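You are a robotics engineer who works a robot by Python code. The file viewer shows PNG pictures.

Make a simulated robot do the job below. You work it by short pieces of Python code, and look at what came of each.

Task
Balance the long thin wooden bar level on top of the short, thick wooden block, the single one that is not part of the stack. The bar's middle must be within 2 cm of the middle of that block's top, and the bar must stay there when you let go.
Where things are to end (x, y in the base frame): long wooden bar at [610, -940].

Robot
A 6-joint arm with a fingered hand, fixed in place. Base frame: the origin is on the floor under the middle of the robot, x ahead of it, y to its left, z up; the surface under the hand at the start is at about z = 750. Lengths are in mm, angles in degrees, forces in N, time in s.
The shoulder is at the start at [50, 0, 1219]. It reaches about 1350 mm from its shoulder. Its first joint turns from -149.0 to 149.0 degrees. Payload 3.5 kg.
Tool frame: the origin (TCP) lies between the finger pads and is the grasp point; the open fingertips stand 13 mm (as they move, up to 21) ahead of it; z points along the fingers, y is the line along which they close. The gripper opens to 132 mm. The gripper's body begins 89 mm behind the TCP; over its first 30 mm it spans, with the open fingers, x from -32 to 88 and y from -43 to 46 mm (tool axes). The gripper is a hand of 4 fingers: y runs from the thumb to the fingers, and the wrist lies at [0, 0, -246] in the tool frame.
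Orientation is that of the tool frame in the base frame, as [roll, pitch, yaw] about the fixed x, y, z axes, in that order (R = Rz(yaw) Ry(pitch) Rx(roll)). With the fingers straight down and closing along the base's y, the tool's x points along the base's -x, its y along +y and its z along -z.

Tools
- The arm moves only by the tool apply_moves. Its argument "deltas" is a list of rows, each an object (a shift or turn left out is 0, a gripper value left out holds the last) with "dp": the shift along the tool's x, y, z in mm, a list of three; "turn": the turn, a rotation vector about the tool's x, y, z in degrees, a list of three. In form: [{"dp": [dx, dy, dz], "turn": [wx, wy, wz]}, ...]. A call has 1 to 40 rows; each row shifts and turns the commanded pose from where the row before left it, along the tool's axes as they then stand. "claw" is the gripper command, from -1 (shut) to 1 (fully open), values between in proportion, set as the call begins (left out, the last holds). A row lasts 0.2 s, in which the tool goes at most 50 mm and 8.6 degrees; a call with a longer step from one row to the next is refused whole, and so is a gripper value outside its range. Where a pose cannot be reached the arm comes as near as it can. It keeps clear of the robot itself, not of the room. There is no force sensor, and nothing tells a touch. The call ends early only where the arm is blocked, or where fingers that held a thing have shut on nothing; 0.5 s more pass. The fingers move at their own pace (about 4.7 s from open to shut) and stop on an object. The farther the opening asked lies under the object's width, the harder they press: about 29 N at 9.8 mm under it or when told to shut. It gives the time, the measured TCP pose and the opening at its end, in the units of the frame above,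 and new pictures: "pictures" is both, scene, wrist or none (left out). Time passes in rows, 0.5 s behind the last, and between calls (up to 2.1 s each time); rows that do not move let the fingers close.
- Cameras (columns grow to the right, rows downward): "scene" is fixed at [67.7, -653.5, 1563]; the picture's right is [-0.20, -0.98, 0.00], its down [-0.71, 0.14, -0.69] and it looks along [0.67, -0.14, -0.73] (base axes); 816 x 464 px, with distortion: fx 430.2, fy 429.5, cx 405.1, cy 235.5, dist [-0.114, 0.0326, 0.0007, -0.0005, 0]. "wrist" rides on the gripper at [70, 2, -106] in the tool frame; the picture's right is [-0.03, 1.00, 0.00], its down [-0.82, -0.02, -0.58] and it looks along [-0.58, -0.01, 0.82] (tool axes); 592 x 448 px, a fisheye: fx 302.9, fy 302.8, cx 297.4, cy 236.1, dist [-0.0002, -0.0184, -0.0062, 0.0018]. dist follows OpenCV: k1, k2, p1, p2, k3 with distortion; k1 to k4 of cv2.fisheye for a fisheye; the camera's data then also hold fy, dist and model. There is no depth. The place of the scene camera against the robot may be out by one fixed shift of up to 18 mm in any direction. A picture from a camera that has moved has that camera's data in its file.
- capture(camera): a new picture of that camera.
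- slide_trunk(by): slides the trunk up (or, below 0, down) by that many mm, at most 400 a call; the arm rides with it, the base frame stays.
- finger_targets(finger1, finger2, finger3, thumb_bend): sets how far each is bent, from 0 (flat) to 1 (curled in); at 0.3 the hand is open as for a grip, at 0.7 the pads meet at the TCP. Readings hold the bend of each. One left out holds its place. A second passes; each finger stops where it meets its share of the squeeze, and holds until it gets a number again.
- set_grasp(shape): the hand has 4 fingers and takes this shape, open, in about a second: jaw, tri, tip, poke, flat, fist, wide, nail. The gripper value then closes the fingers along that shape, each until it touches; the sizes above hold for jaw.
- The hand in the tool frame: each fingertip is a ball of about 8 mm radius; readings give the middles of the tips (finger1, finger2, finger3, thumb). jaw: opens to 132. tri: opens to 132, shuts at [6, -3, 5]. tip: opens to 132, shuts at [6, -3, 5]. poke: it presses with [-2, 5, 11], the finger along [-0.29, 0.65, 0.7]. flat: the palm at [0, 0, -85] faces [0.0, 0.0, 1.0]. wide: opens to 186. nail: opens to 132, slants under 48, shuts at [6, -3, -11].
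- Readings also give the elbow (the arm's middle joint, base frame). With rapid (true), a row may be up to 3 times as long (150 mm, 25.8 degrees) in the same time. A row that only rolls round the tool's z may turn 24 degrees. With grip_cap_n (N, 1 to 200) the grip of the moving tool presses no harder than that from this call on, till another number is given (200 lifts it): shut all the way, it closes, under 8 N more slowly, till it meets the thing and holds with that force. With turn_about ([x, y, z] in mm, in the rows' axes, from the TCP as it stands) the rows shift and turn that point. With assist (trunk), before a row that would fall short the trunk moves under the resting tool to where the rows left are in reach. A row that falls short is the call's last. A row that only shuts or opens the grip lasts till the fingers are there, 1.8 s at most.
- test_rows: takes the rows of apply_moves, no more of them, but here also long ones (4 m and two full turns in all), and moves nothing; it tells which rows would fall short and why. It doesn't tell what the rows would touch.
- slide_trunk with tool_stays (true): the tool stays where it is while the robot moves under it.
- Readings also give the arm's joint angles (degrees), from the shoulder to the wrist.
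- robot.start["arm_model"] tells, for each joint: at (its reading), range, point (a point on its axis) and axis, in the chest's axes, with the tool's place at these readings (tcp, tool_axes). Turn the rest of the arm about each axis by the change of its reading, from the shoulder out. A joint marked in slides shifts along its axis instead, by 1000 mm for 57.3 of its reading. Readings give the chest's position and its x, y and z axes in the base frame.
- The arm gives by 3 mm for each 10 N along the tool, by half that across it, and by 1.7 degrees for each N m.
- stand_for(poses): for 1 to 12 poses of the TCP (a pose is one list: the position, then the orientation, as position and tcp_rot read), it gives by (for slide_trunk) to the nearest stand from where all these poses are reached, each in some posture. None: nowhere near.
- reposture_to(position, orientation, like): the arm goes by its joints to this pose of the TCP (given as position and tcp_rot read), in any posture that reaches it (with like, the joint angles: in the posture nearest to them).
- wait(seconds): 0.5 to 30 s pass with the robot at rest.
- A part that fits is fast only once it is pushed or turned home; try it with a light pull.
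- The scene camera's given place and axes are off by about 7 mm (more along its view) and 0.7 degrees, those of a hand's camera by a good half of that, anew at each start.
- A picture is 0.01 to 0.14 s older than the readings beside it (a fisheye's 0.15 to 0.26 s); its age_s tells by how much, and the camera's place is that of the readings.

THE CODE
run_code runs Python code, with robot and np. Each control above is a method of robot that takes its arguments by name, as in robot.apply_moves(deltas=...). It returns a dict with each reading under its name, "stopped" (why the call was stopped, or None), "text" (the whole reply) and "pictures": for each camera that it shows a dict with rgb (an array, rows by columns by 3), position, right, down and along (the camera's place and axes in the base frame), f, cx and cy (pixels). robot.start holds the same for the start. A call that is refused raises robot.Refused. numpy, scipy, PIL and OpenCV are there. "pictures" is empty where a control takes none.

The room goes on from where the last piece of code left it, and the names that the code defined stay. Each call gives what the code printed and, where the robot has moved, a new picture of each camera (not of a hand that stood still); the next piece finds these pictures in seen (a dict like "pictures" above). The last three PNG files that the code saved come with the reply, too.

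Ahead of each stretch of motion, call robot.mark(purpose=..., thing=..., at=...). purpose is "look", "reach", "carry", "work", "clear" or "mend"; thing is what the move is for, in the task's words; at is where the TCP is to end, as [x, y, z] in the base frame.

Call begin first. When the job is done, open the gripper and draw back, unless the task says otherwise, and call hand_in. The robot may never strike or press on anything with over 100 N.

Request:
begin()

```text
The code runs in /workdir/runs/start0.
t: 0.0
position: [937.7, -222.7, 972.2]
tcp_rot: [180.0, 0.0, 180.0]
grip_width: 131.9
shape: jaw
bend: [0.3, 0.3, 0.3, 0.3]
fingertips: [[18.8, 73.7, 4.8], [-17.5, 74.2, 5.4], [-18.7, -74.6, 5.3], [18.0, -73.7, 4.6]]
joint angles: [14.1, 0.0, 10.9, 14.0, 0.0, -90.0, -104.1]
elbow: [843.1, -196.6, 1219.3]
trunk travel left (down, up): [-884.0, 86.0]
chest position: [-1.3, -0.4, 1217.6]
chest axes: [[1.0, 0.0, 0.0], [0.0, 1.0, 0.0], [0.0, 0.0, 1.0]]
at 0 s; pictures: scene, wrist
```

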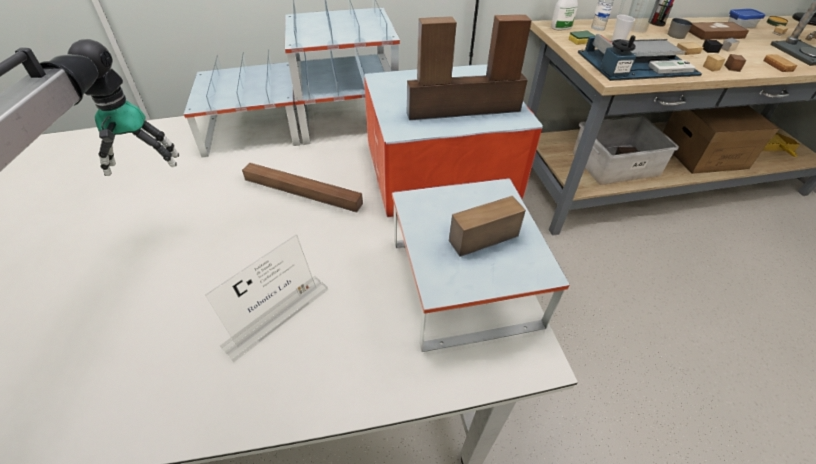

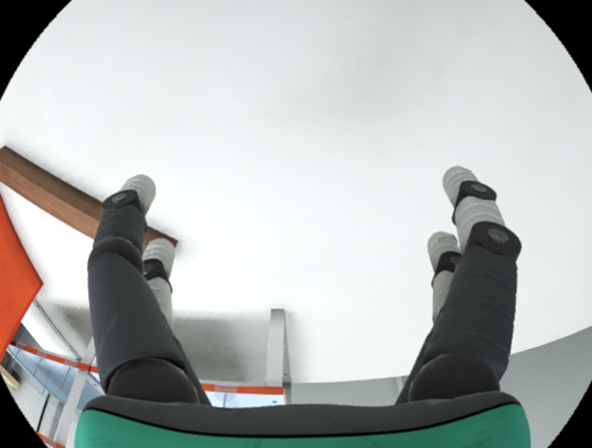

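```python
from PIL import Image
import cv2
s=robot.start
print(s.keys())
for k,v in s.items():
    if k not in('pictures','text'): print(k,v)
for c,p in s['pictures'].items():
    print(c,{k:v for k,v in p.items() if k!='rgb'})
sc=s['pictures']['scene']; wr=s['pictures']['wrist']
def crop(p,box,z,name):
    im=Image.fromarray(p['rgb']).crop(box); im=im.resize((im.width*z,im.height*z),Image.BICUBIC); im.save(name)
crop(sc,(230,145,380,225),8,'a.png')
crop(sc,(380,165,590,365),5,'b.png')
crop(sc,(0,0,816,464),2,'c.png')
```

```text
dict_keys(['stopped', 'text', 't', 'position', 'tcp_rot', 'grip_width', 'shape', 'bend', 'fingertips', 'joint angles', 'elbow', 'trunk travel left (down, up)', 'chest position', 'chest axes', 'pictures', 'arm_model'])
stopped None
t 0.0
position [937.7, -222.7, 972.2]
tcp_rot [180.0, 0.0, 180.0]
grip_width 131.9
shape jaw
bend [0.3, 0.3, 0.3, 0.3]
fingertips [[18.8, 73.7, 4.8], [-17.5, 74.2, 5.4], [-18.7, -74.6, 5.3], [18.0, -73.7, 4.6]]
joint angles [14.1, 0.0, 10.9, 14.0, 0.0, -90.0, -104.1]
elbow [843.1, -196.6, 1219.3]
trunk travel left (down, up) [-884.0, 86.0]
chest position [-1.3, -0.4, 1217.6]
chest axes [[1.0, 0.0, 0.0], [0.0, 1.0, 0.0], [0.0, 0.0, 1.0]]
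arm_model {'at': [14.06, 0.01, 10.94, 14.0, 0.0, -90.0, -104.06], 'range': [[-147.0, 147.0], [0.0, 0.0], [0.0, 18.0], [0.0, 18.0], [-164.0, 164.0], [-115.0, 115.0], [-172.0, 172.0]], 'point': [[50.0, 0.0, -110.0], [50.0, 0.0, 0.0], [584.4, -133.8, 0.0], [840.9, -198.1, 0.0], [840.9, -198.1, 0.0], [937.9, -222.4, 0.0], [937.9, -222.4, -65.0]], 'axis': [[0.0, 0.0, -1.0], [0.0, 0.0, 0.0], [0.97, -0.2429, 0.0], [0.97, -0.2429, 0.0], [0.97, -0.2429, 0.0], [-0.2429, -0.97, 0.0], [0.0, 0.0, -1.0]], 'slides': [False, False, True, True, False, False, False], 'tcp': [937.9, -222.4, -246.3], 'tool_axes': [[-1.0, 0.0, 0.0], [0.0, 1.0, 0.0], [0.0, 0.0, -1.0]]}
scene {'position': array([  67.7, -653.5, 1563. ]), 'right': array([-0.1983, -0.9801,  0.    ]), 'down': array([-0.7111,  0.1438, -0.6882]), 'along': array([ 0.6746, -0.1365, -0.7255]), 'f': 430.2, 'cx': 405.1, 'cy': 235.5, 'fy': 429.5, 'dist': array([-0.114 ,  0.0326,  0.0007, -0.0005,  0.    ]), 'model': 'radial', 'age_s': 0.044}
wrist {'position': array([ 867.9, -221. , 1078.9]), 'right': array([2.550e-02, 9.997e-01, 5.000e-04]), 'down': array([ 0.8169, -0.0211,  0.5764]), 'along': array([ 0.5762, -0.0144, -0.8171]), 'f': 302.9, 'cx': 297.4, 'cy': 236.1, 'fy': 302.8, 'dist': array([-0.0002, -0.0184, -0.0062,  0.0018]), 'model': 'fisheye', 'age_s': 0.19}
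at 0 s; pictures: a.png, b.png, c.png
```

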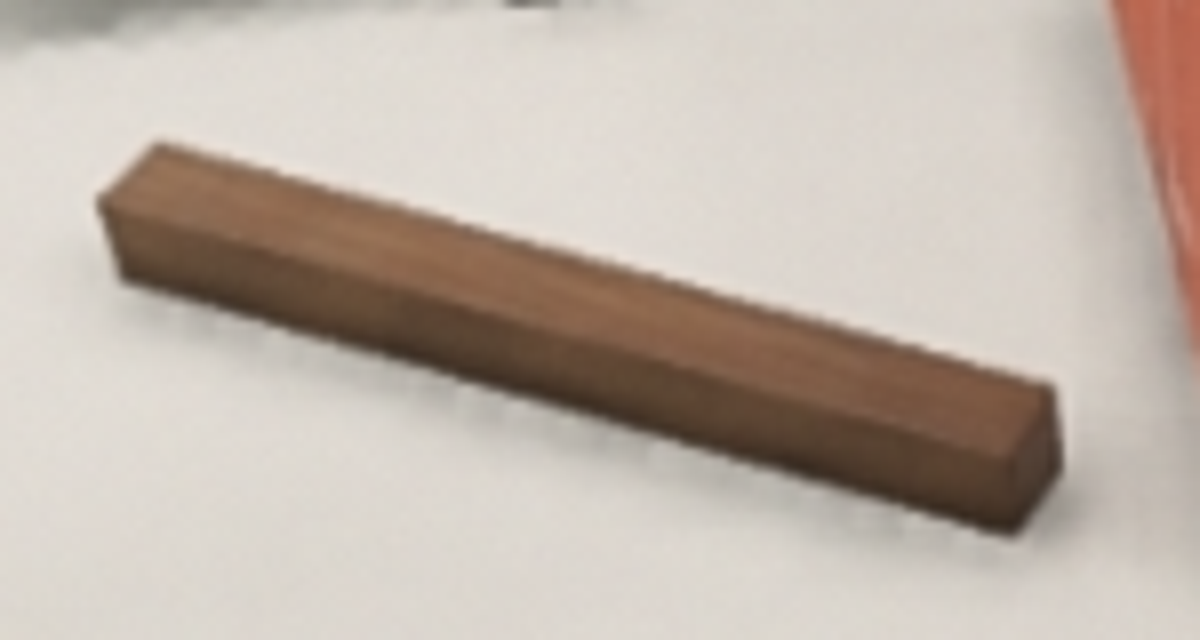

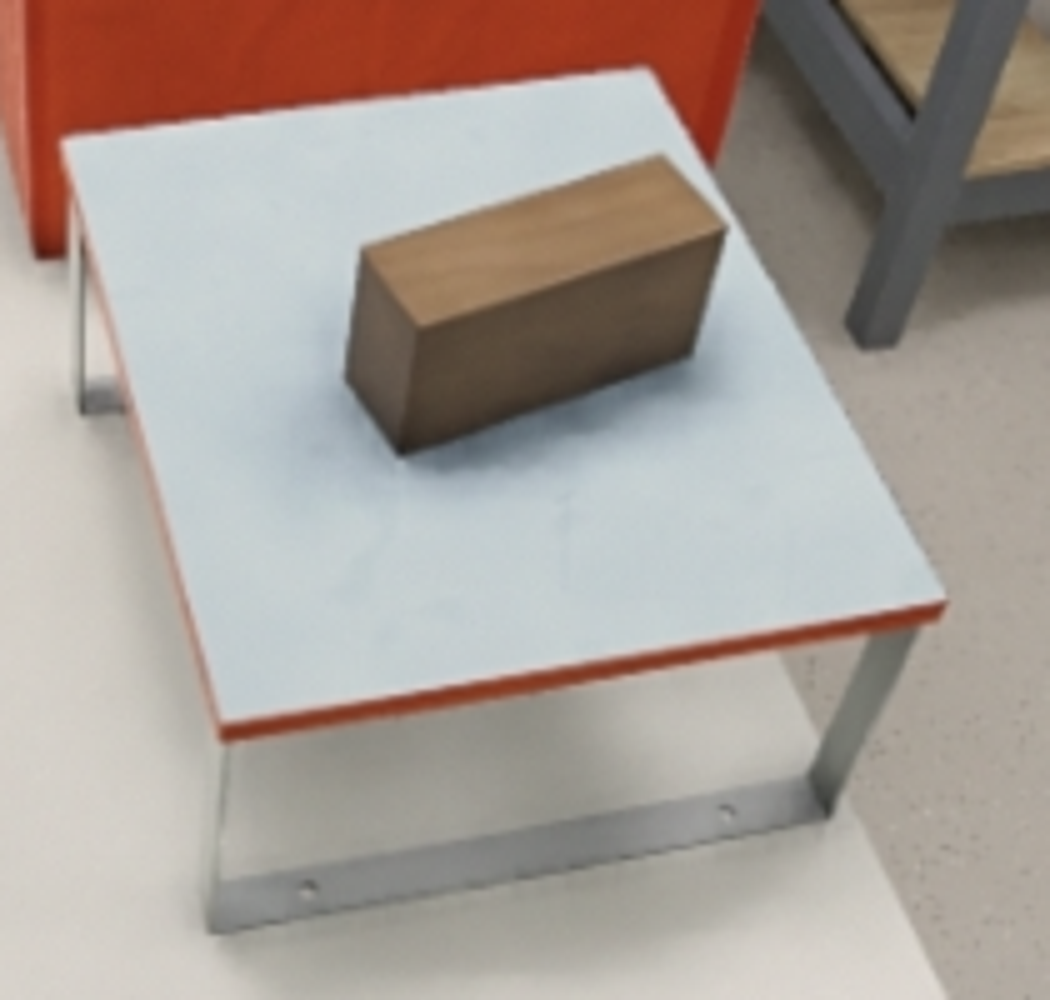

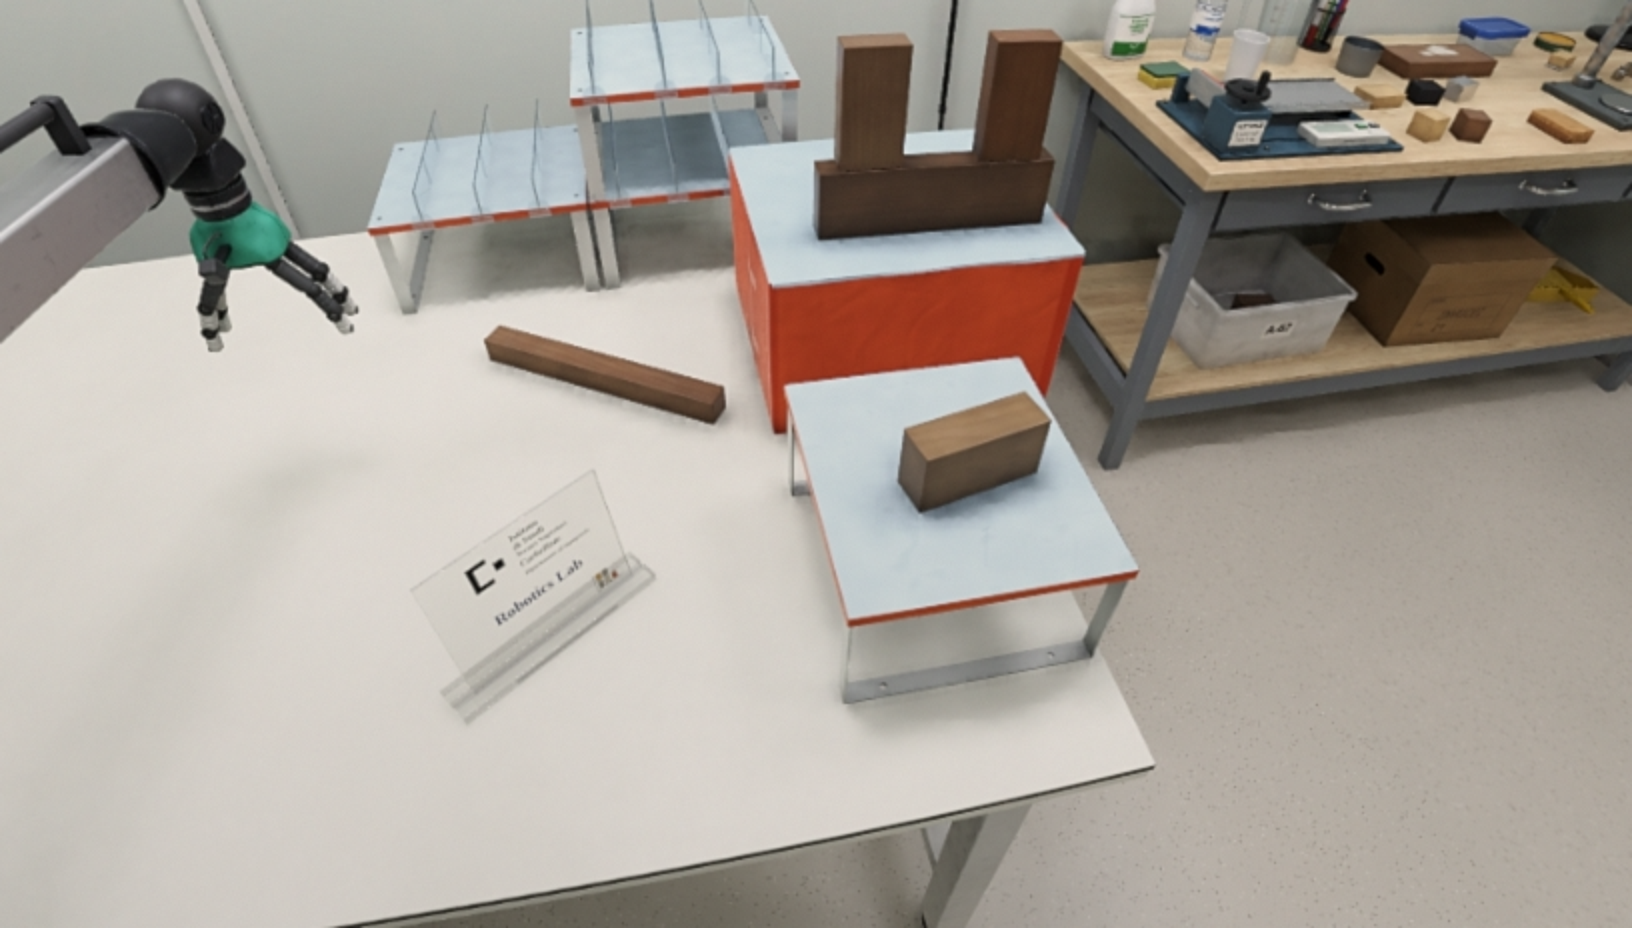

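```python
from scipy.spatial.transform import Rotation as Rot
from scipy.optimize import least_squares
np.set_printoptions(precision=1,suppress=True)
def KR(p):
    K=np.array([[p['f'],0,p['cx']],[0,p['fy'],p['cy']],[0,0,1.]])
    R=np.array([p['right'],p['down'],p['along']],float)
    return K,R
def ray(p,uv):
    K,R=KR(p); pts=np.array(uv,float).reshape(-1,1,2)
    if p['model']=='fisheye': n=cv2.fisheye.undistortPoints(pts,K,np.array(p['dist'],float))
    else: n=cv2.undistortPointsIter(pts,K,np.array(p['dist'],float),None,None,(3,100,1e-9))
    n=n.reshape(-1,2); d=np.c_[n,np.ones(len(n))]@R
    return d/np.linalg.norm(d,axis=1)[:,None]
def onz(p,uv,z):
    d=ray(p,uv); o=np.array(p['position'],float)
    return o+d*((z-o[2])/d[:,2])[:,None]
def proj(p,P):
    K,R=KR(p); X=(np.array(P,float).reshape(-1,3)-p['position'])@R.T
    if p['model']=='fisheye':
        r=np.hypot(X[:,0],X[:,1]); th=np.arctan2(r,X[:,2]); k=p['dist']
        td=th*(1+k[0]*th**2+k[1]*th**4+k[2]*th**6+k[3]*th**8)
        return np.c_[K[0,0]*td*X[:,0]/r+K[0,2],K[1,1]*td*X[:,1]/r+K[1,2]]
    u,_=cv2.projectPoints(X,np.zeros(3),np.zeros(3),K,np.array(p['dist'],float))
    return u.reshape(-1,2)
def px(pts,box,z): return (np.array(pts,float)+0.5)/z-0.5+np.array(box[:2])
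barT=px([(160,141),(97,203),(1012,456),(1053,386)],(230,145),8)
barB=px([(122,279),(1017,538),(1064,470)],(230,145),8)
print(onz(sc,barB,750))
for z in(775,780,785,790): print(z,onz(sc,barT,z))
print('platform feet',onz(sc,px([(210,932),(833,817),(81,413)],(380,165),5),750))
plT=px([(62,138),(648,66),(946,599),(221,724)],(380,165),5)
for z in (860,880,900): print(z,onz(sc,plT,z))
blT=px([(362,247),(660,154),(728,229),(418,328)],(380,165),5)
blB=px([(346,377),(692,356),(401,456)],(380,165),5)
for z in (860,880,900): print(z,onz(sc,blB,z))
for z in (930,950,970): print(z,onz(sc,blT,z),onz(sc,blT,z).mean(0))
def Rm(r): return Rot.from_euler('xyz',r,degrees=True).as_matrix()
tips=np.array(s['position'])+np.array(s['fingertips'])@Rm(s['tcp_rot']).T
print(proj(sc,tips),proj(wr,tips))
crop(sc,(80,110,200,190),9,'a.png')
crop(wr,(0,130,200,300),5,'b.png')
```

```text
[[1150.4 -376.6  750. ]
 [ 938.4 -693.7  750. ]
 [ 969.8 -714.1  750. ]]
775 [[1201.  -394.4  775. ]
 [1166.2 -372.6  775. ]
 [ 952.7 -695.7  775. ]
 [ 986.2 -714.1  775. ]]
780 [[1193.8 -396.   780. ]
 [1159.3 -374.4  780. ]
 [ 947.1 -695.4  780. ]
 [ 980.4 -713.8  780. ]]
785 [[1186.6 -397.7  785. ]
 [1152.3 -376.2  785. ]
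 [ 941.4 -695.2  785. ]
 [ 974.6 -713.4  785. ]]
790 [[1179.4 -399.3  790. ]
 [1145.3 -378.   790. ]
 [ 935.8 -694.9  790. ]
 [ 968.7 -713.   790. ]]
platform feet [[  490.4  -774.2   750. ]
 [  487.6 -1054.5   750. ]
 [  788.1  -775.2   750. ]]
860 [[  874.   -783.3   860. ]
 [  871.3 -1093.2   860. ]
 [  517.7 -1089.8   860. ]
 [  520.   -782.1   860. ]]
880 [[  851.1  -779.6   880. ]
 [  848.4 -1080.7   880. ]
 [  504.9 -1077.4   880. ]
 [  507.1  -778.4   880. ]]
900 [[  828.1  -775.9   900. ]
 [  825.6 -1068.2   900. ]
 [  492.1 -1065.    900. ]
 [  494.3  -774.8   900. ]]
860 [[  688.4  -878.7   860. ]
 [  669.7 -1036.7   860. ]
 [  638.6  -889.6   860. ]]
880 [[  670.8  -872.3   880. ]
 [  652.6 -1025.8   880. ]
 [  622.4  -882.9   880. ]]
900 [[  653.1  -865.9   900. ]
 [  635.5 -1014.9   900. ]
 [  606.1  -876.2   900. ]]
930 [[  698.5  -883.2   930. ]
 [  730.8 -1031.7   930. ]
 [  678.4 -1042.9   930. ]
 [  647.4  -892.7   930. ]] [ 688.8 -962.6  930. ]
950 [[  678.6  -876.    950. ]
 [  709.8 -1019.8   950. ]
 [  659.1 -1030.6   950. ]
 [  629.   -885.2   950. ]] [ 669.1 -952.9  950. ]
970 [[  658.7  -868.7   970. ]
 [  688.9 -1007.8   970. ]
 [  639.8 -1018.3   970. ]
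 [  610.7  -877.6   970. ]] [ 649.5 -943.1  970. ]
[[115.8 182.2]
 [119.8 172.8]
 [182.7 163.5]
 [179.6 172.8]] [[461.9 181.9]
 [444.8 246.3]
 [153.5 254.3]
 [133.4 191.3]]
at 0 s; pictures: a.png, b.png
```

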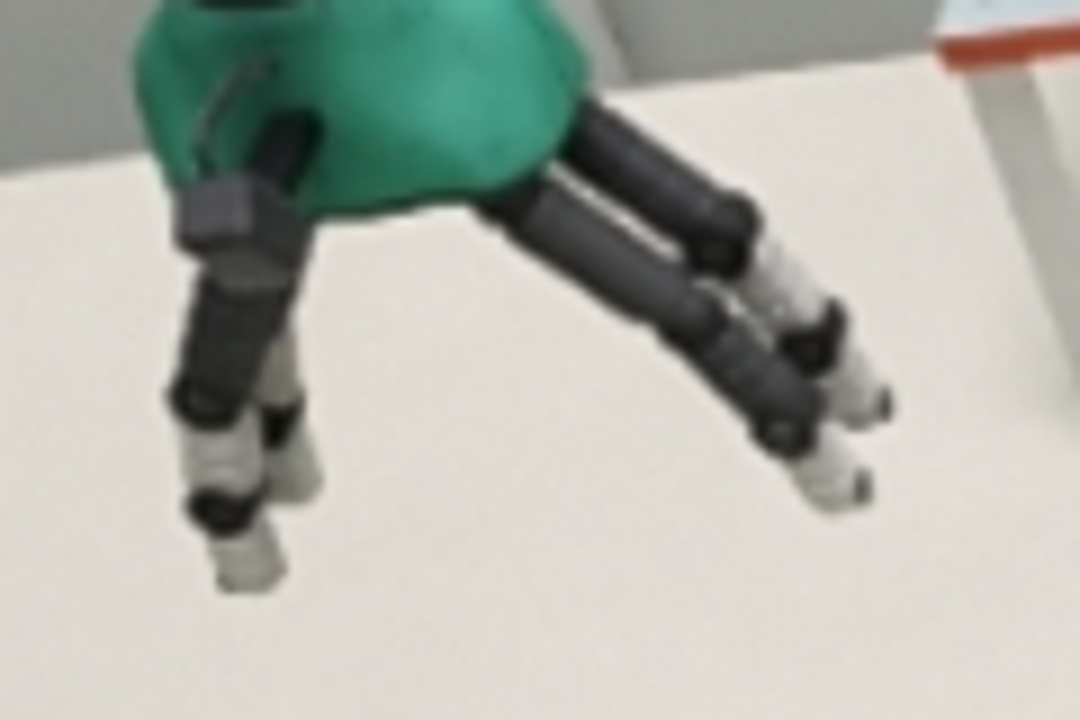

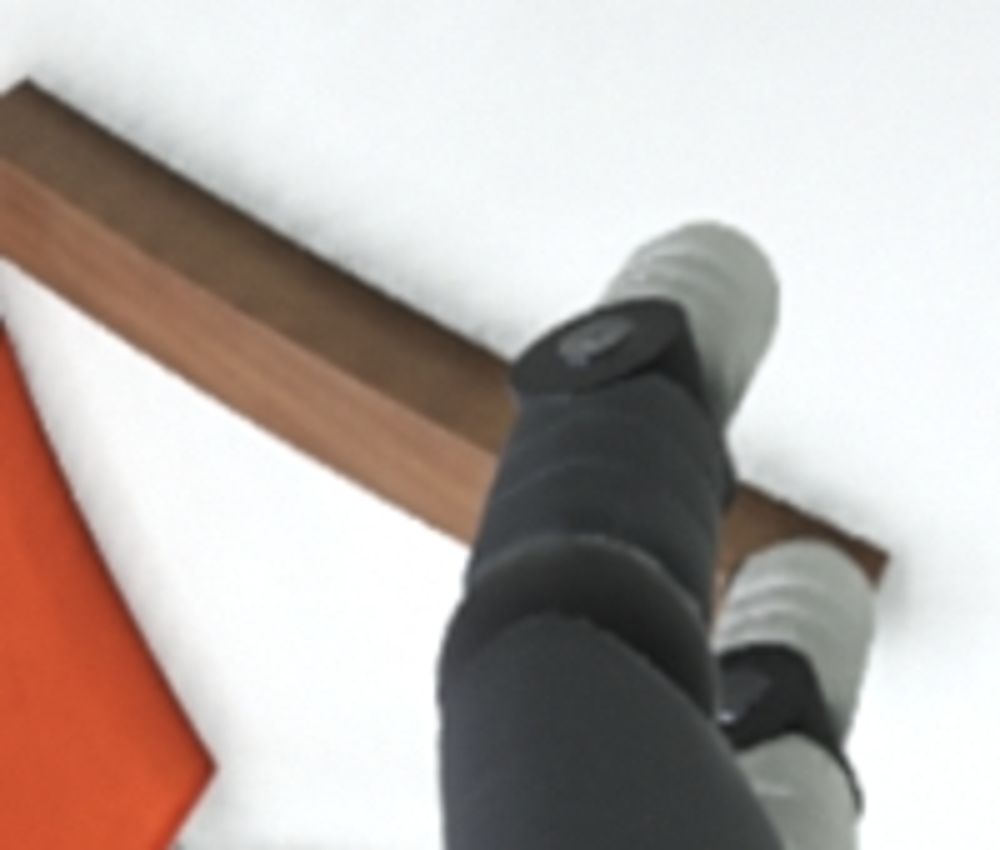

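```python
wB=px([(889,555),(27,77)],(0,130),5)
print(onz(wr,wB,750))
crop(wr,(0,260,330,448),4,'b.png')
crop(sc,(170,40,400,230),5,'a.png')
```

```text
[[1103.2 -397.3  750. ]
 [ 903.9 -703.2  750. ]]
at 0 s; pictures: b.png, a.png
```

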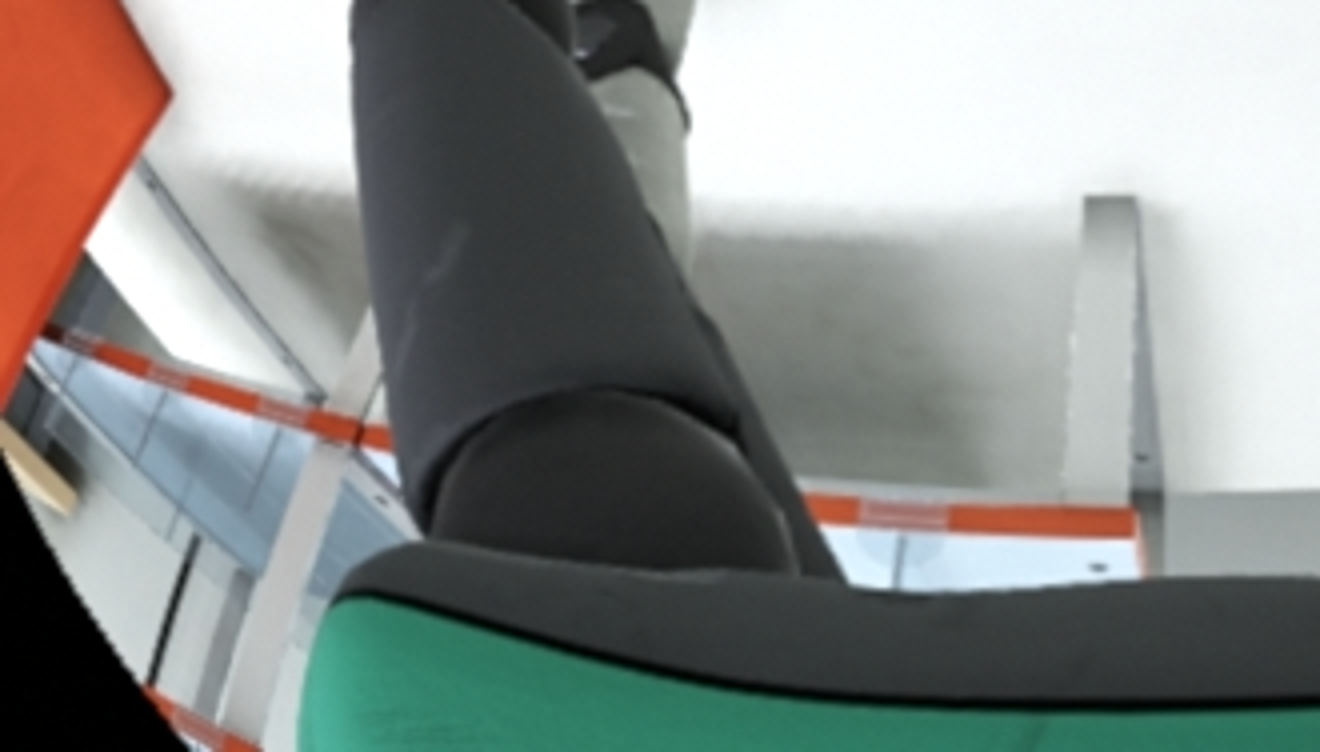

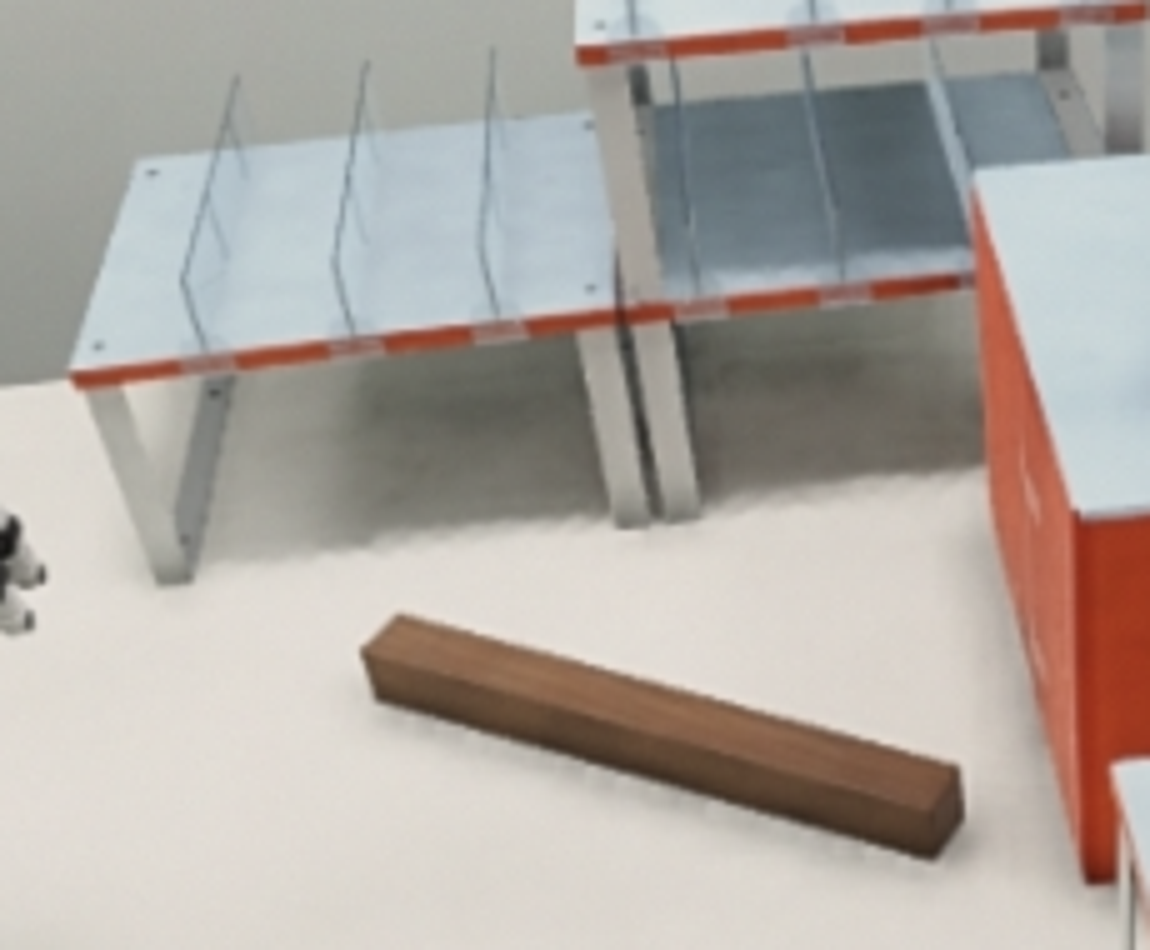

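```python
def corr_scene(p,e):
    q=dict(p); K,R=KR(p); R2=R@Rot.from_rotvec(np.radians(e[3:6])).as_matrix().T
    q['position']=np.array(p['position'])+e[:3]; q['right'],q['down'],q['along']=R2; return q
def corr_wrist(p,e):
    q=dict(p); K,R=KR(p); R2=Rot.from_rotvec(np.radians(e[3:6])).as_matrix()@R
    q['position']=np.array(p['position'])+np.array(e[:3])@R; q['right'],q['down'],q['along']=R2; return q
def boxpt(b,z0,sg):
    cx,cy,a,L,W,H=b; a=np.radians(a); u=np.array([np.cos(a),np.sin(a),0]); v=np.array([-np.sin(a),np.cos(a),0])
    sg=np.array(sg,float).reshape(-1,3)
    return np.array([cx,cy,z0])+sg[:,:1]*u*L/2+sg[:,1:2]*v*W/2+sg[:,2:]*np.array([0,0,H])
# bar u towards +x+y, v towards -x+y (near side)
tipS=px([(248,560),(292,470),(860,397),(835,482)],(80,110),9)
tipW=np.array([(459,181),(442,246),(160.5,250.5),(141.5,187.5)])
footS=px([(157,584),(192,582),(72,374),(76,391)],(170,40),5)
footW=px([(1136,196),(1085,196),(1135,538),(1135,508)],(0,260),4)
names=dict(es=6,ew=6,zt=1,bar=6,zp=1,blk=6,pl=5,ft=4,sh=3)
x0=dict(es=np.zeros(6),ew=np.zeros(6),zt=[750],bar=[1020,-560,57,370,37,37],zp=[890],blk=[620,-945,-78,145,50,75],pl=[650,-930,0,340,300,],ft=[1250,-240,1250,-265],sh=[1230,-240,900])
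def pack(d): return np.concatenate([np.array(d[k],float) for k in names])
def unpack(x):
    d={};i=0
    for k,n in names.items(): d[k]=x[i:i+n]; i+=n
    return d
extra=[]
def res(x):
    d=unpack(x); S=corr_scene(sc,d['es']); W=corr_wrist(wr,d['ew']); zt=d['zt'][0]; zp=d['zp'][0]
    r=[d['es'][:3]/12,d['es'][3:]/0.6,d['ew'][:3]/3,d['ew'][3:]/0.35,[(zt-750)/5]]
    r+=[(proj(S,tips)-tipS).ravel()/1.2,(proj(W,tips)-tipW).ravel()/5]
    r+=[(proj(S,boxpt(d['bar'],zt,[(1,-1,1),(1,1,1),(-1,1,1),(-1,-1,1),(1,1,0),(-1,1,0),(-1,-1,0)]))-np.r_[barT,barB]).ravel()/0.5]
    r+=[(proj(W,boxpt(d['bar'],zt,[(1,1,0),(-1,1,0)]))-wB).ravel()/0.7]
    r+=[(proj(S,boxpt(d['blk'],zp,[(-1,1,1),(1,1,1),(1,-1,1),(-1,-1,1),(-1,1,0),(1,-1,0),(-1,-1,0)]))-np.r_[blT,blB]).ravel()/0.5]
    r+=[(proj(S,boxpt(np.r_[d['pl'],0],zp,[(1,1,0),(1,-1,0),(-1,-1,0),(-1,1,0)]))-plT).ravel()/0.5]
    F=np.r_[np.c_[d['ft'].reshape(2,2),[zt,zt]],[d['sh']]]
    r+=[(proj(S,F)-footS[:3]).ravel()/0.7,(proj(W,F)-footW[:3]).ravel()/0.7]
    r+=[(d['blk'][:2]-[610,-940])/8]
    for f in extra: r+=f(d)
    return np.concatenate(r)
def solve():
    global x0,D
    o=least_squares(res,pack(x0),x_scale='jac'); D=unpack(o.x); sd=unpack(np.sqrt(np.diag(np.linalg.inv(o.jac.T@o.jac))))
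    with np.printoptions(precision=2):
        for k in D: print(k,D[k],'+-',sd[k])
    print('cost',o.cost,len(o.fun)); x0=dict(D); return o
o=solve(); print(o.fun)
```

```text
es [-4.3  -4.99 -9.54 -0.49  0.67 -0.07] +- [6.47 6.31 6.07 0.22 0.26 0.32]
ew [-1.05  0.91 -3.07  0.04 -0.1  -0.01] +- [1.47 1.3  1.81 0.27 0.28 0.26]
zt [750.99] +- [3.04]
bar [1019.06 -562.05   56.91  366.38   36.7    36.7 ] +- [3.03 2.5  0.36 2.67 1.38 1.33]
zp [912.27] +- [9.87]
blk [ 609.98 -940.05  -77.78  136.74   46.38   72.73] +- [7.48 5.78 0.51 2.4  1.17 1.62]
pl [ 623.96 -921.84   -0.16  317.17  280.66] +- [7.71 5.6  0.36 5.34 4.69]
ft [1247.07 -253.14 1246.48 -274.43] +- [4.76 2.22 4.73 2.19]
sh [1249.46 -249.78  904.79] +- [7.53 2.   3.77]
cost 6.902768222071023 83
[-0.4 -0.4 -0.8 -0.8  1.1 -0.1 -0.4  0.3 -1.   0.1 -0.3 -0.   0.2  0.2
  0.1 -0.4  0.6  0.1 -0.1 -0.3 -0.2  0.2 -0.   0.3 -0.4 -0.7  0.3 -0.7
  0.5 -0.5  0.2  0.1 -0.7 -0.8  0.1  1.   0.4  0.2 -0.  -0.1 -0.3 -0.1
 -0.5 -0.1 -0.3  0.  -0.1 -0.3  0.1  0.7  0.3 -0.1 -0.2  1.   0.1 -0.4
 -0.4 -0.6 -0.  -0.4  0.1 -0.  -0.2 -0.1  0.2  0.  -0.1 -0.   0.1  0.6
  0.8  0.2  0.3 -0.1 -0.2  0.2  0.3  0.1  0.1 -0.  -0.1 -0.  -0. ]
at 0 s; pictures: none, as the robot has not moved
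```

```python
S=corr_scene(sc,D['es'])
def vert(S,base,top,z0):
    b=onz(S,[base],z0)[0]; d=ray(S,[top])[0]; o=S['position']; t=np.dot((b-o)[:2],d[:2])/np.dot(d[:2],d[:2]); return b,o+t*d
print('red box',vert(S,(387,216),(385,143.5),751))
print('sign',vert(S,(233,345),(205.5,295),755),vert(S,(317,287),(297,235),755))
b,t=vert(S,(387,216),(385,143.5),751)
print('box top',onz(S,[(385,143),(542,126),(364,74)],t[2]))
print('stack',vert(S,(409,119.5),(408,85),t[2]),vert(S,(521,111),(526,81),t[2]),vert(S,(418,119),(420,24),t[2]))
def rows_from(p0,R0,poses):
    rows=[];p=np.array(p0,float);R=R0
    for q,Q in poses:
        rows.append({'dp':(R.T@(q-p)).tolist(),'turn':np.degrees(Rot.from_matrix(R.T@Q).as_rotvec()).tolist()}); p=q;R=Q
    return rows
def ease(n,a=0.25):
    t=(np.arange(n)+0.5)/n; v=np.minimum(1,np.minimum(t,1-t)/a); v=np.sin(v*np.pi/2); return np.cumsum(v)/v.sum()
def bez(P,n,a=0.25):
    from math import comb
    P=np.array(P,float);m=len(P)-1;t=np.linspace(0,1,1001)[:,None]
    C=sum(comb(m,i)*t**i*(1-t)**(m-i)*P[i] for i in range(m+1))
    L=np.r_[0,np.cumsum(np.linalg.norm(np.diff(C,axis=0),axis=1))]; e=ease(n,a)
    return np.array([np.interp(e*L[-1],L,C[:,k]) for k in range(3)]).T,e
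def plan(st,ctrl,rot,n,a=0.25,rs=(0,1)):
    p0=np.array(st['position'],float);R0=Rm(st['tcp_rot']);R1=Rm(rot) if np.ndim(rot)==1 else rot
    pts,e=bez([p0]+list(ctrl),n,a); rv=Rot.from_matrix(R0.T@R1).as_rotvec()
    f=np.clip((e-rs[0])/(rs[1]-rs[0]),0,1)
    rows=rows_from(p0,R0,[(q,R0@Rot.from_rotvec(rv*k).as_matrix()) for q,k in zip(pts,f)])
    print('max step',max(np.linalg.norm(r['dp']) for r in rows),max(np.linalg.norm(r['turn']) for r in rows))
    return rows,pts
rows,pts=plan(s,[(990,-440,975),(1019,-562,960),(1019,-562,870)],[180,0,56.9],20,0.2)
print(pts)
print(robot.test_rows(deltas=rows)['text'])
print(robot.stand_for(poses=[[1019,-562,780,180,0,56.9]])['text'])
print(robot.stand_for(poses=[[610,-940,1015,180,0,102.2]])['text'])
print(robot.stand_for(poses=[[610,-940,1055,180,0,102.2]])['text'])
print(robot.stand_for(poses=[[610,-940,1100,180,0,102.2]])['text'])
```

```text
red box (array([ 871.9, -782.8,  751. ]), array([ 871.9, -782.7,  982.8]))
sign (array([ 552.3, -401.5,  755. ]), array([ 553.5, -403.7,  933.1])) (array([ 670. , -585.2,  755. ]), array([ 667.9, -570.8,  934.8]))
box top [[  873.8  -783.    982.8]
 [  878.8 -1173.6   982.8]
 [ 1223.4  -781.2   982.8]]
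stack (array([ 961.4, -857.4,  982.8]), array([ 962.2, -853.6, 1075. ])) (array([  953.3, -1148.7,   982.8]), array([  955.1, -1145.5,  1065.6])) (array([ 959.6, -879.6,  982.8]), array([ 960.3, -876.8, 1214.5]))
max step 23.09885511031137 7.187972411456439
[[ 938.8 -227.1  972.3]
 [ 941.8 -239.6  972.4]
 [ 946.2 -258.2  972.5]
 [ 951.5 -280.3  972.5]
 [ 956.9 -302.7  972.3]
 [ 962.3 -325.2  971.8]
 [ 967.7 -347.6  971. ]
 [ 973.1 -370.1  969.9]
 [ 978.5 -392.5  968.3]
 [ 983.8 -414.8  966.1]
 [ 989.2 -437.1  963.2]
 [ 994.5 -459.2  959.2]
 [ 999.7 -481.1  954. ]
 [1004.8 -502.4  946.8]
 [1009.6 -522.7  936.9]
 [1013.9 -540.7  923.2]
 [1017.1 -554.1  905.2]
 [1018.6 -560.3  887.2]
 [1019.  -561.9  874.5]
 [1019.  -562.   870. ]]
would fall short: row 8, 10, 11, 12, 13, 14, 15, 16, 17, 18, 19, 20 (row 8: the arm can't take that pose from this posture; short by 12.0 mm and 4.0 degrees; no clear posture reaches the last pose from here; with assist the robot looks for a place from which the rows are in reach)
fingertips at the last pose, as now bent (base frame): [[1091.0, -587.0, 866.0], [1071.0, -617.0, 866.0], [947.0, -536.0, 866.0], [967.0, -506.0, 866.0]]
by: None
by: None
by: None
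by: None
at 0 s; pictures: scene, wrist
```

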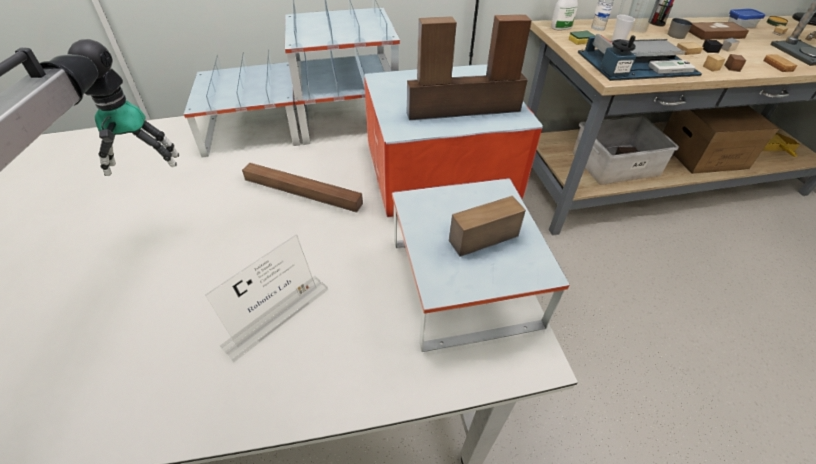

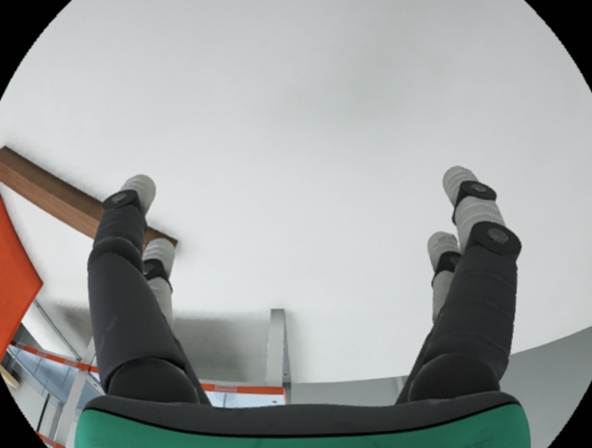

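```python
def Rlean(pos,yaw,tilt):
    az=np.arctan2(pos[1],pos[0]-50); t=np.array([-np.sin(az),np.cos(az),0])
    return Rot.from_rotvec(-t*np.radians(tilt)).as_matrix()@Rm([180,0,yaw])
def eul(R): return Rot.from_matrix(R).as_euler('xyz',degrees=True)
for P,yaw in (([1019,-562,780],56.9),([610,-940,1015],102.2)):
    for tilt in (0,3,5,8,10,15,20,25,30,35,40,50):
        R=Rlean(P,yaw,tilt)
        print(P,tilt,(R[:,2]*100).round(),robot.stand_for(poses=[list(P)+eul(R).tolist()])['text'])
for r in (950,970,990,1010,1030,1050,1070,1090,1100):
    P=np.array([50+r*np.cos(np.radians(30)),-r*np.sin(np.radians(30)),972.2])
    print(r,robot.stand_for(poses=[P.tolist()+[180,0,56.9]])['text'], robot.test_rows(deltas=rows_from(s['position'],Rm(s['tcp_rot']),[(P,Rm([180,0,56.9]))]))['text'].split('\n')[0])
```

```text
[1019, -562, 780] 0 [   0.   -0. -100.] by: None
[1019, -562, 780] 3 [   5.   -3. -100.] by: None
[1019, -562, 780] 5 [   8.   -4. -100.] by: None
[1019, -562, 780] 8 [ 12.  -7. -99.] by: None
[1019, -562, 780] 10 [ 15.  -9. -98.] by: None
[1019, -562, 780] 15 [ 22. -13. -97.] by: None
[1019, -562, 780] 20 [ 30. -17. -94.] by: None
[1019, -562, 780] 25 [ 37. -21. -91.] by: None
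[1019, -562, 780] 30 [ 43. -25. -87.] by: None
[1019, -562, 780] 35 [ 50. -29. -82.] by: None
[1019, -562, 780] 40 [ 56. -32. -77.] by: None
[1019, -562, 780] 50 [ 66. -38. -64.] by: None
[610, -940, 1015] 0 [   0.    0. -100.] by: None
[610, -940, 1015] 3 [   3.   -4. -100.] by: None
[610, -940, 1015] 5 [   4.   -7. -100.] by: None
[610, -940, 1015] 8 [  7. -12. -99.] by: None
[610, -940, 1015] 10 [  9. -15. -98.] by: None
[610, -940, 1015] 15 [ 13. -22. -97.] by: None
[610, -940, 1015] 20 [ 18. -29. -94.] by: None
[610, -940, 1015] 25 [ 22. -36. -91.] by: None
[610, -940, 1015] 30 [ 26. -43. -87.] by: None
[610, -940, 1015] 35 [ 29. -49. -82.] by: None
[610, -940, 1015] 40 [ 33. -55. -77.] by: None
[610, -940, 1015] 50 [ 39. -66. -64.] by: None
950 by: 0.0 every row is in reach
970 by: 0.0 every row is in reach
990 by: 0.0 every row is in reach
1010 by: 0.0 every row is in reach
1030 by: 0.0 every row is in reach
1050 by: None every row is in reach
1070 by: None every row is in reach
1090 by: None every row is in reach
1100 by: None every row is in reach
at 0 s; pictures: scene, wrist
```

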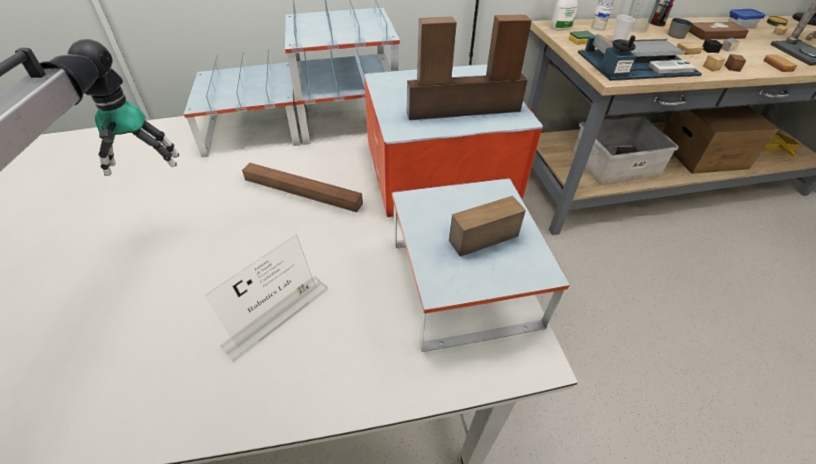

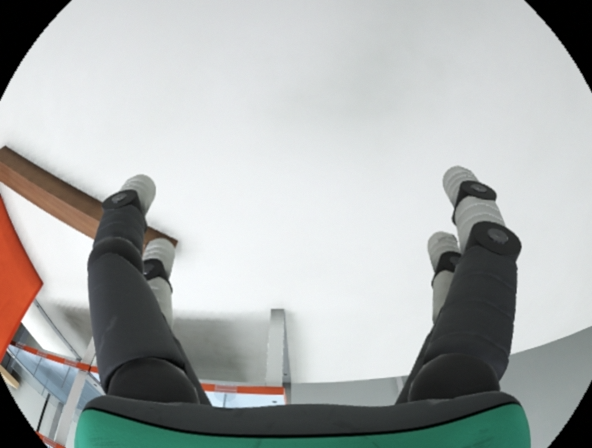

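```python
LW=246.3
def Rbar(yaw,tilt):
    a=np.radians(yaw); u=np.array([np.cos(a),np.sin(a),0])
    return Rot.from_rotvec(-u*np.radians(tilt)).as_matrix()@Rm([180,0,yaw])
def level(p0,R0,xy,R1,n,a=0.25,via=()):
    w0=np.array(p0,float)-R0[:,2]*LW
    w1=np.r_[np.array(xy)-R1[:2,2]*LW,w0[2]]
    pts,e=bez([w0]+[np.r_[v,w0[2]] for v in via]+[w1],n,a); rv=Rot.from_matrix(R0.T@R1).as_rotvec()
    poses=[]
    for w,k in zip(pts,e):
        R=R0@Rot.from_rotvec(rv*k).as_matrix(); poses.append((w+R[:,2]*LW,R))
    rows=rows_from(p0,R0,poses)
    print('max step %.1f %.1f'%(max(np.linalg.norm(r['dp']) for r in rows),max(np.linalg.norm(r['turn']) for r in rows)),'wrist radius %.1f'%np.hypot(w1[0]-50,w1[1]),'end',poses[-1][0])
    return rows,poses
for tilt in (0,2,3,4,5,6):
    rows,poses=level(s['position'],Rm(s['tcp_rot']),(1019,-562),Rbar(56.9,tilt),18,0.2)
    print(tilt,robot.test_rows(deltas=rows)['text'])
print(robot.test_rows(deltas=[{'dp':[0,0,10]}]*3)['text'])
rows,poses=level(s['position'],Rm(s['tcp_rot']),(1019,-562),Rbar(56.9,5),18,0.2)
rows2,poses2=level(*poses[-1],(610,-940),Rbar(102.2,5),20,0.25)
print(robot.test_rows(deltas=rows+rows2)['text'])
```

```text
max step 22.6 8.0 wrist radius 1120.2 end [1019.  -562.   972.2]
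0 would fall short: row 17 (row 17: joint 2, 3 at its end (1 is at the shoulder); short by 8.0 mm and 2.0 degrees; no clear posture reaches the last pose from here; with assist the robot looks for a place from which the rows are in reach)
fingertips at the last pose, as now bent (base frame): [[1091.0, -587.0, 968.0], [1071.0, -617.0, 968.0], [947.0, -536.0, 968.0], [967.0, -506.0, 968.0]]
max step 22.9 8.0 wrist radius 1111.6 end [1019.  -562.   972.4]
2 every row is in reach
fingertips at the last pose, as now bent (base frame): [[1091.0, -587.0, 970.0], [1072.0, -617.0, 970.0], [948.0, -536.0, 965.0], [967.0, -506.0, 965.0]]
max step 23.0 8.0 wrist radius 1107.3 end [1019.  -562.   972.5]
3 every row is in reach
fingertips at the last pose, as now bent (base frame): [[1091.0, -587.0, 972.0], [1071.0, -617.0, 972.0], [948.0, -537.0, 964.0], [967.0, -506.0, 964.0]]
max step 23.2 8.0 wrist radius 1103.0 end [1019.  -562.   972.8]
4 every row is in reach
fingertips at the last pose, as now bent (base frame): [[1091.0, -587.0, 973.0], [1071.0, -617.0, 973.0], [948.0, -537.0, 963.0], [967.0, -506.0, 963.0]]
max step 23.3 8.0 wrist radius 1098.7 end [1019.  -562.   973.1]
5 would fall short: row 16 (row 16: joint 2 at its end (1 is at the shoulder); short by 10.0 mm and 4.0 degrees; another posture of the arm reaches the last pose; with assist the robot looks for a place from which the rows are in reach)
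fingertips at the last pose, as now bent (base frame): [[1091.0, -587.0, 975.0], [1071.0, -617.0, 975.0], [948.0, -537.0, 962.0], [968.0, -506.0, 962.0]]
max step 23.5 8.0 wrist radius 1094.5 end [1019.  -562.   973.5]
6 every row is in reach
fingertips at the last pose, as now bent (base frame): [[1091.0, -587.0, 977.0], [1071.0, -617.0, 977.0], [948.0, -537.0, 961.0], [968.0, -507.0, 961.0]]
would fall short: row 1, 2, 3 (row 1: the arm can't take that pose from this posture; short by 10.0 mm and 0.0 degrees; no clear posture reaches the last pose from here; with assist the robot looks for a place from which the rows are in reach)
fingertips at the last pose, as now bent (base frame): [[920.0, -148.0, 938.0], [956.0, -148.0, 938.0], [956.0, -296.0, 938.0], [920.0, -296.0, 938.0]]
max step 23.3 8.0 wrist radius 1098.7 end [1019.  -562.   973.1]
max step 34.1 2.8 wrist radius 1087.5 end [ 610.  -940.   973.1]
would fall short: row 16 (row 16: joint 2 at its end (1 is at the shoulder); short by 10.0 mm and 4.0 degrees; another posture of the arm reaches the last pose; with assist the robot looks for a place from which the rows are in reach)
fingertips at the last pose, as now bent (base frame): [[679.0, -906.0, 975.0], [686.0, -941.0, 975.0], [542.0, -972.0, 962.0], [534.0, -937.0, 962.0]]
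at 0 s; pictures: scene, wrist
```

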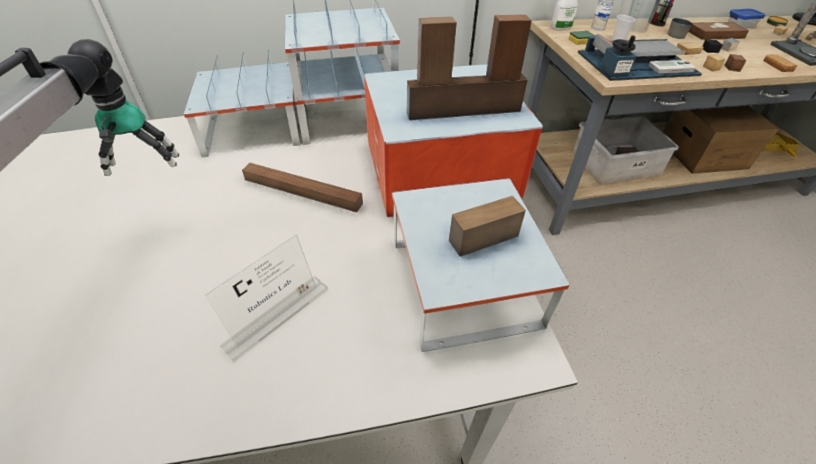

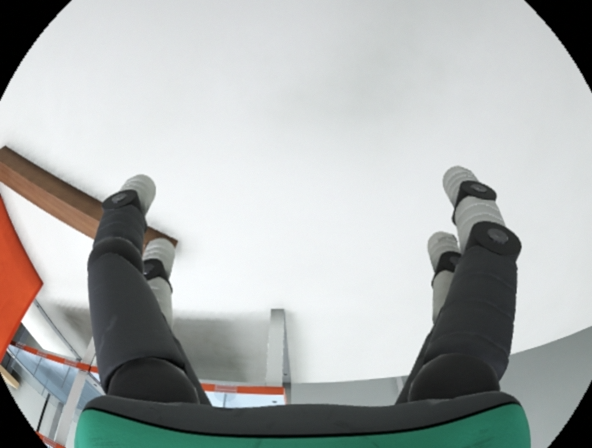

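```python
def show(r):
    print({k:v for k,v in r.items() if k not in('pictures','text','chest axes')})
rows,poses=level(s['position'],Rm(s['tcp_rot']),(1019,-562),Rbar(56.9,4),18,0.2)
robot.mark(purpose='reach',thing='long wooden bar',at=[1019,-562,781])
r1=robot.apply_moves(deltas=rows,claw=0.15,pictures='both'); show(r1)
cmd=poses[-1]; print(cmd[0],eul(cmd[1]))
```

```text
max step 23.2 8.0 wrist radius 1103.0 end [1019.  -562.   972.8]
{'stopped': None, 't': 1.7, 'position': [963.6, -309.7, 972.3], 'tcp_rot': [179.4, 0.7, 146.3], 'grip_width': 72.0, 'shape': 'jaw', 'bend': [0.49, 0.49, 0.49, 0.48], 'fingertips': [[18.1, 42.9, 5.7], [-18.2, 42.4, 6.9], [-17.7, -43.1, 5.6], [17.9, -44.8, 6.5]], 'joint angles': [18.8, 0.0, 12.3, 15.3, 0.4, -89.1, -75.3], 'elbow': [865.8, -277.3, 1219.7], 'out of reach, approached as far as the arm can': "row 6 (row 6: the arm can't take that pose from this posture; short by 12.0 mm and 4.0 degrees)", "joints allow a turn about the tool's z of": [240.0, -90.0], 'trunk travel left (down, up)': [-884.0, 86.0], 'chest position': [-1.3, -0.5, 1217.6]}
[1019.  -562.   972.8] [176.    0.   56.9]
at 2 s; pictures: scene, wrist
```

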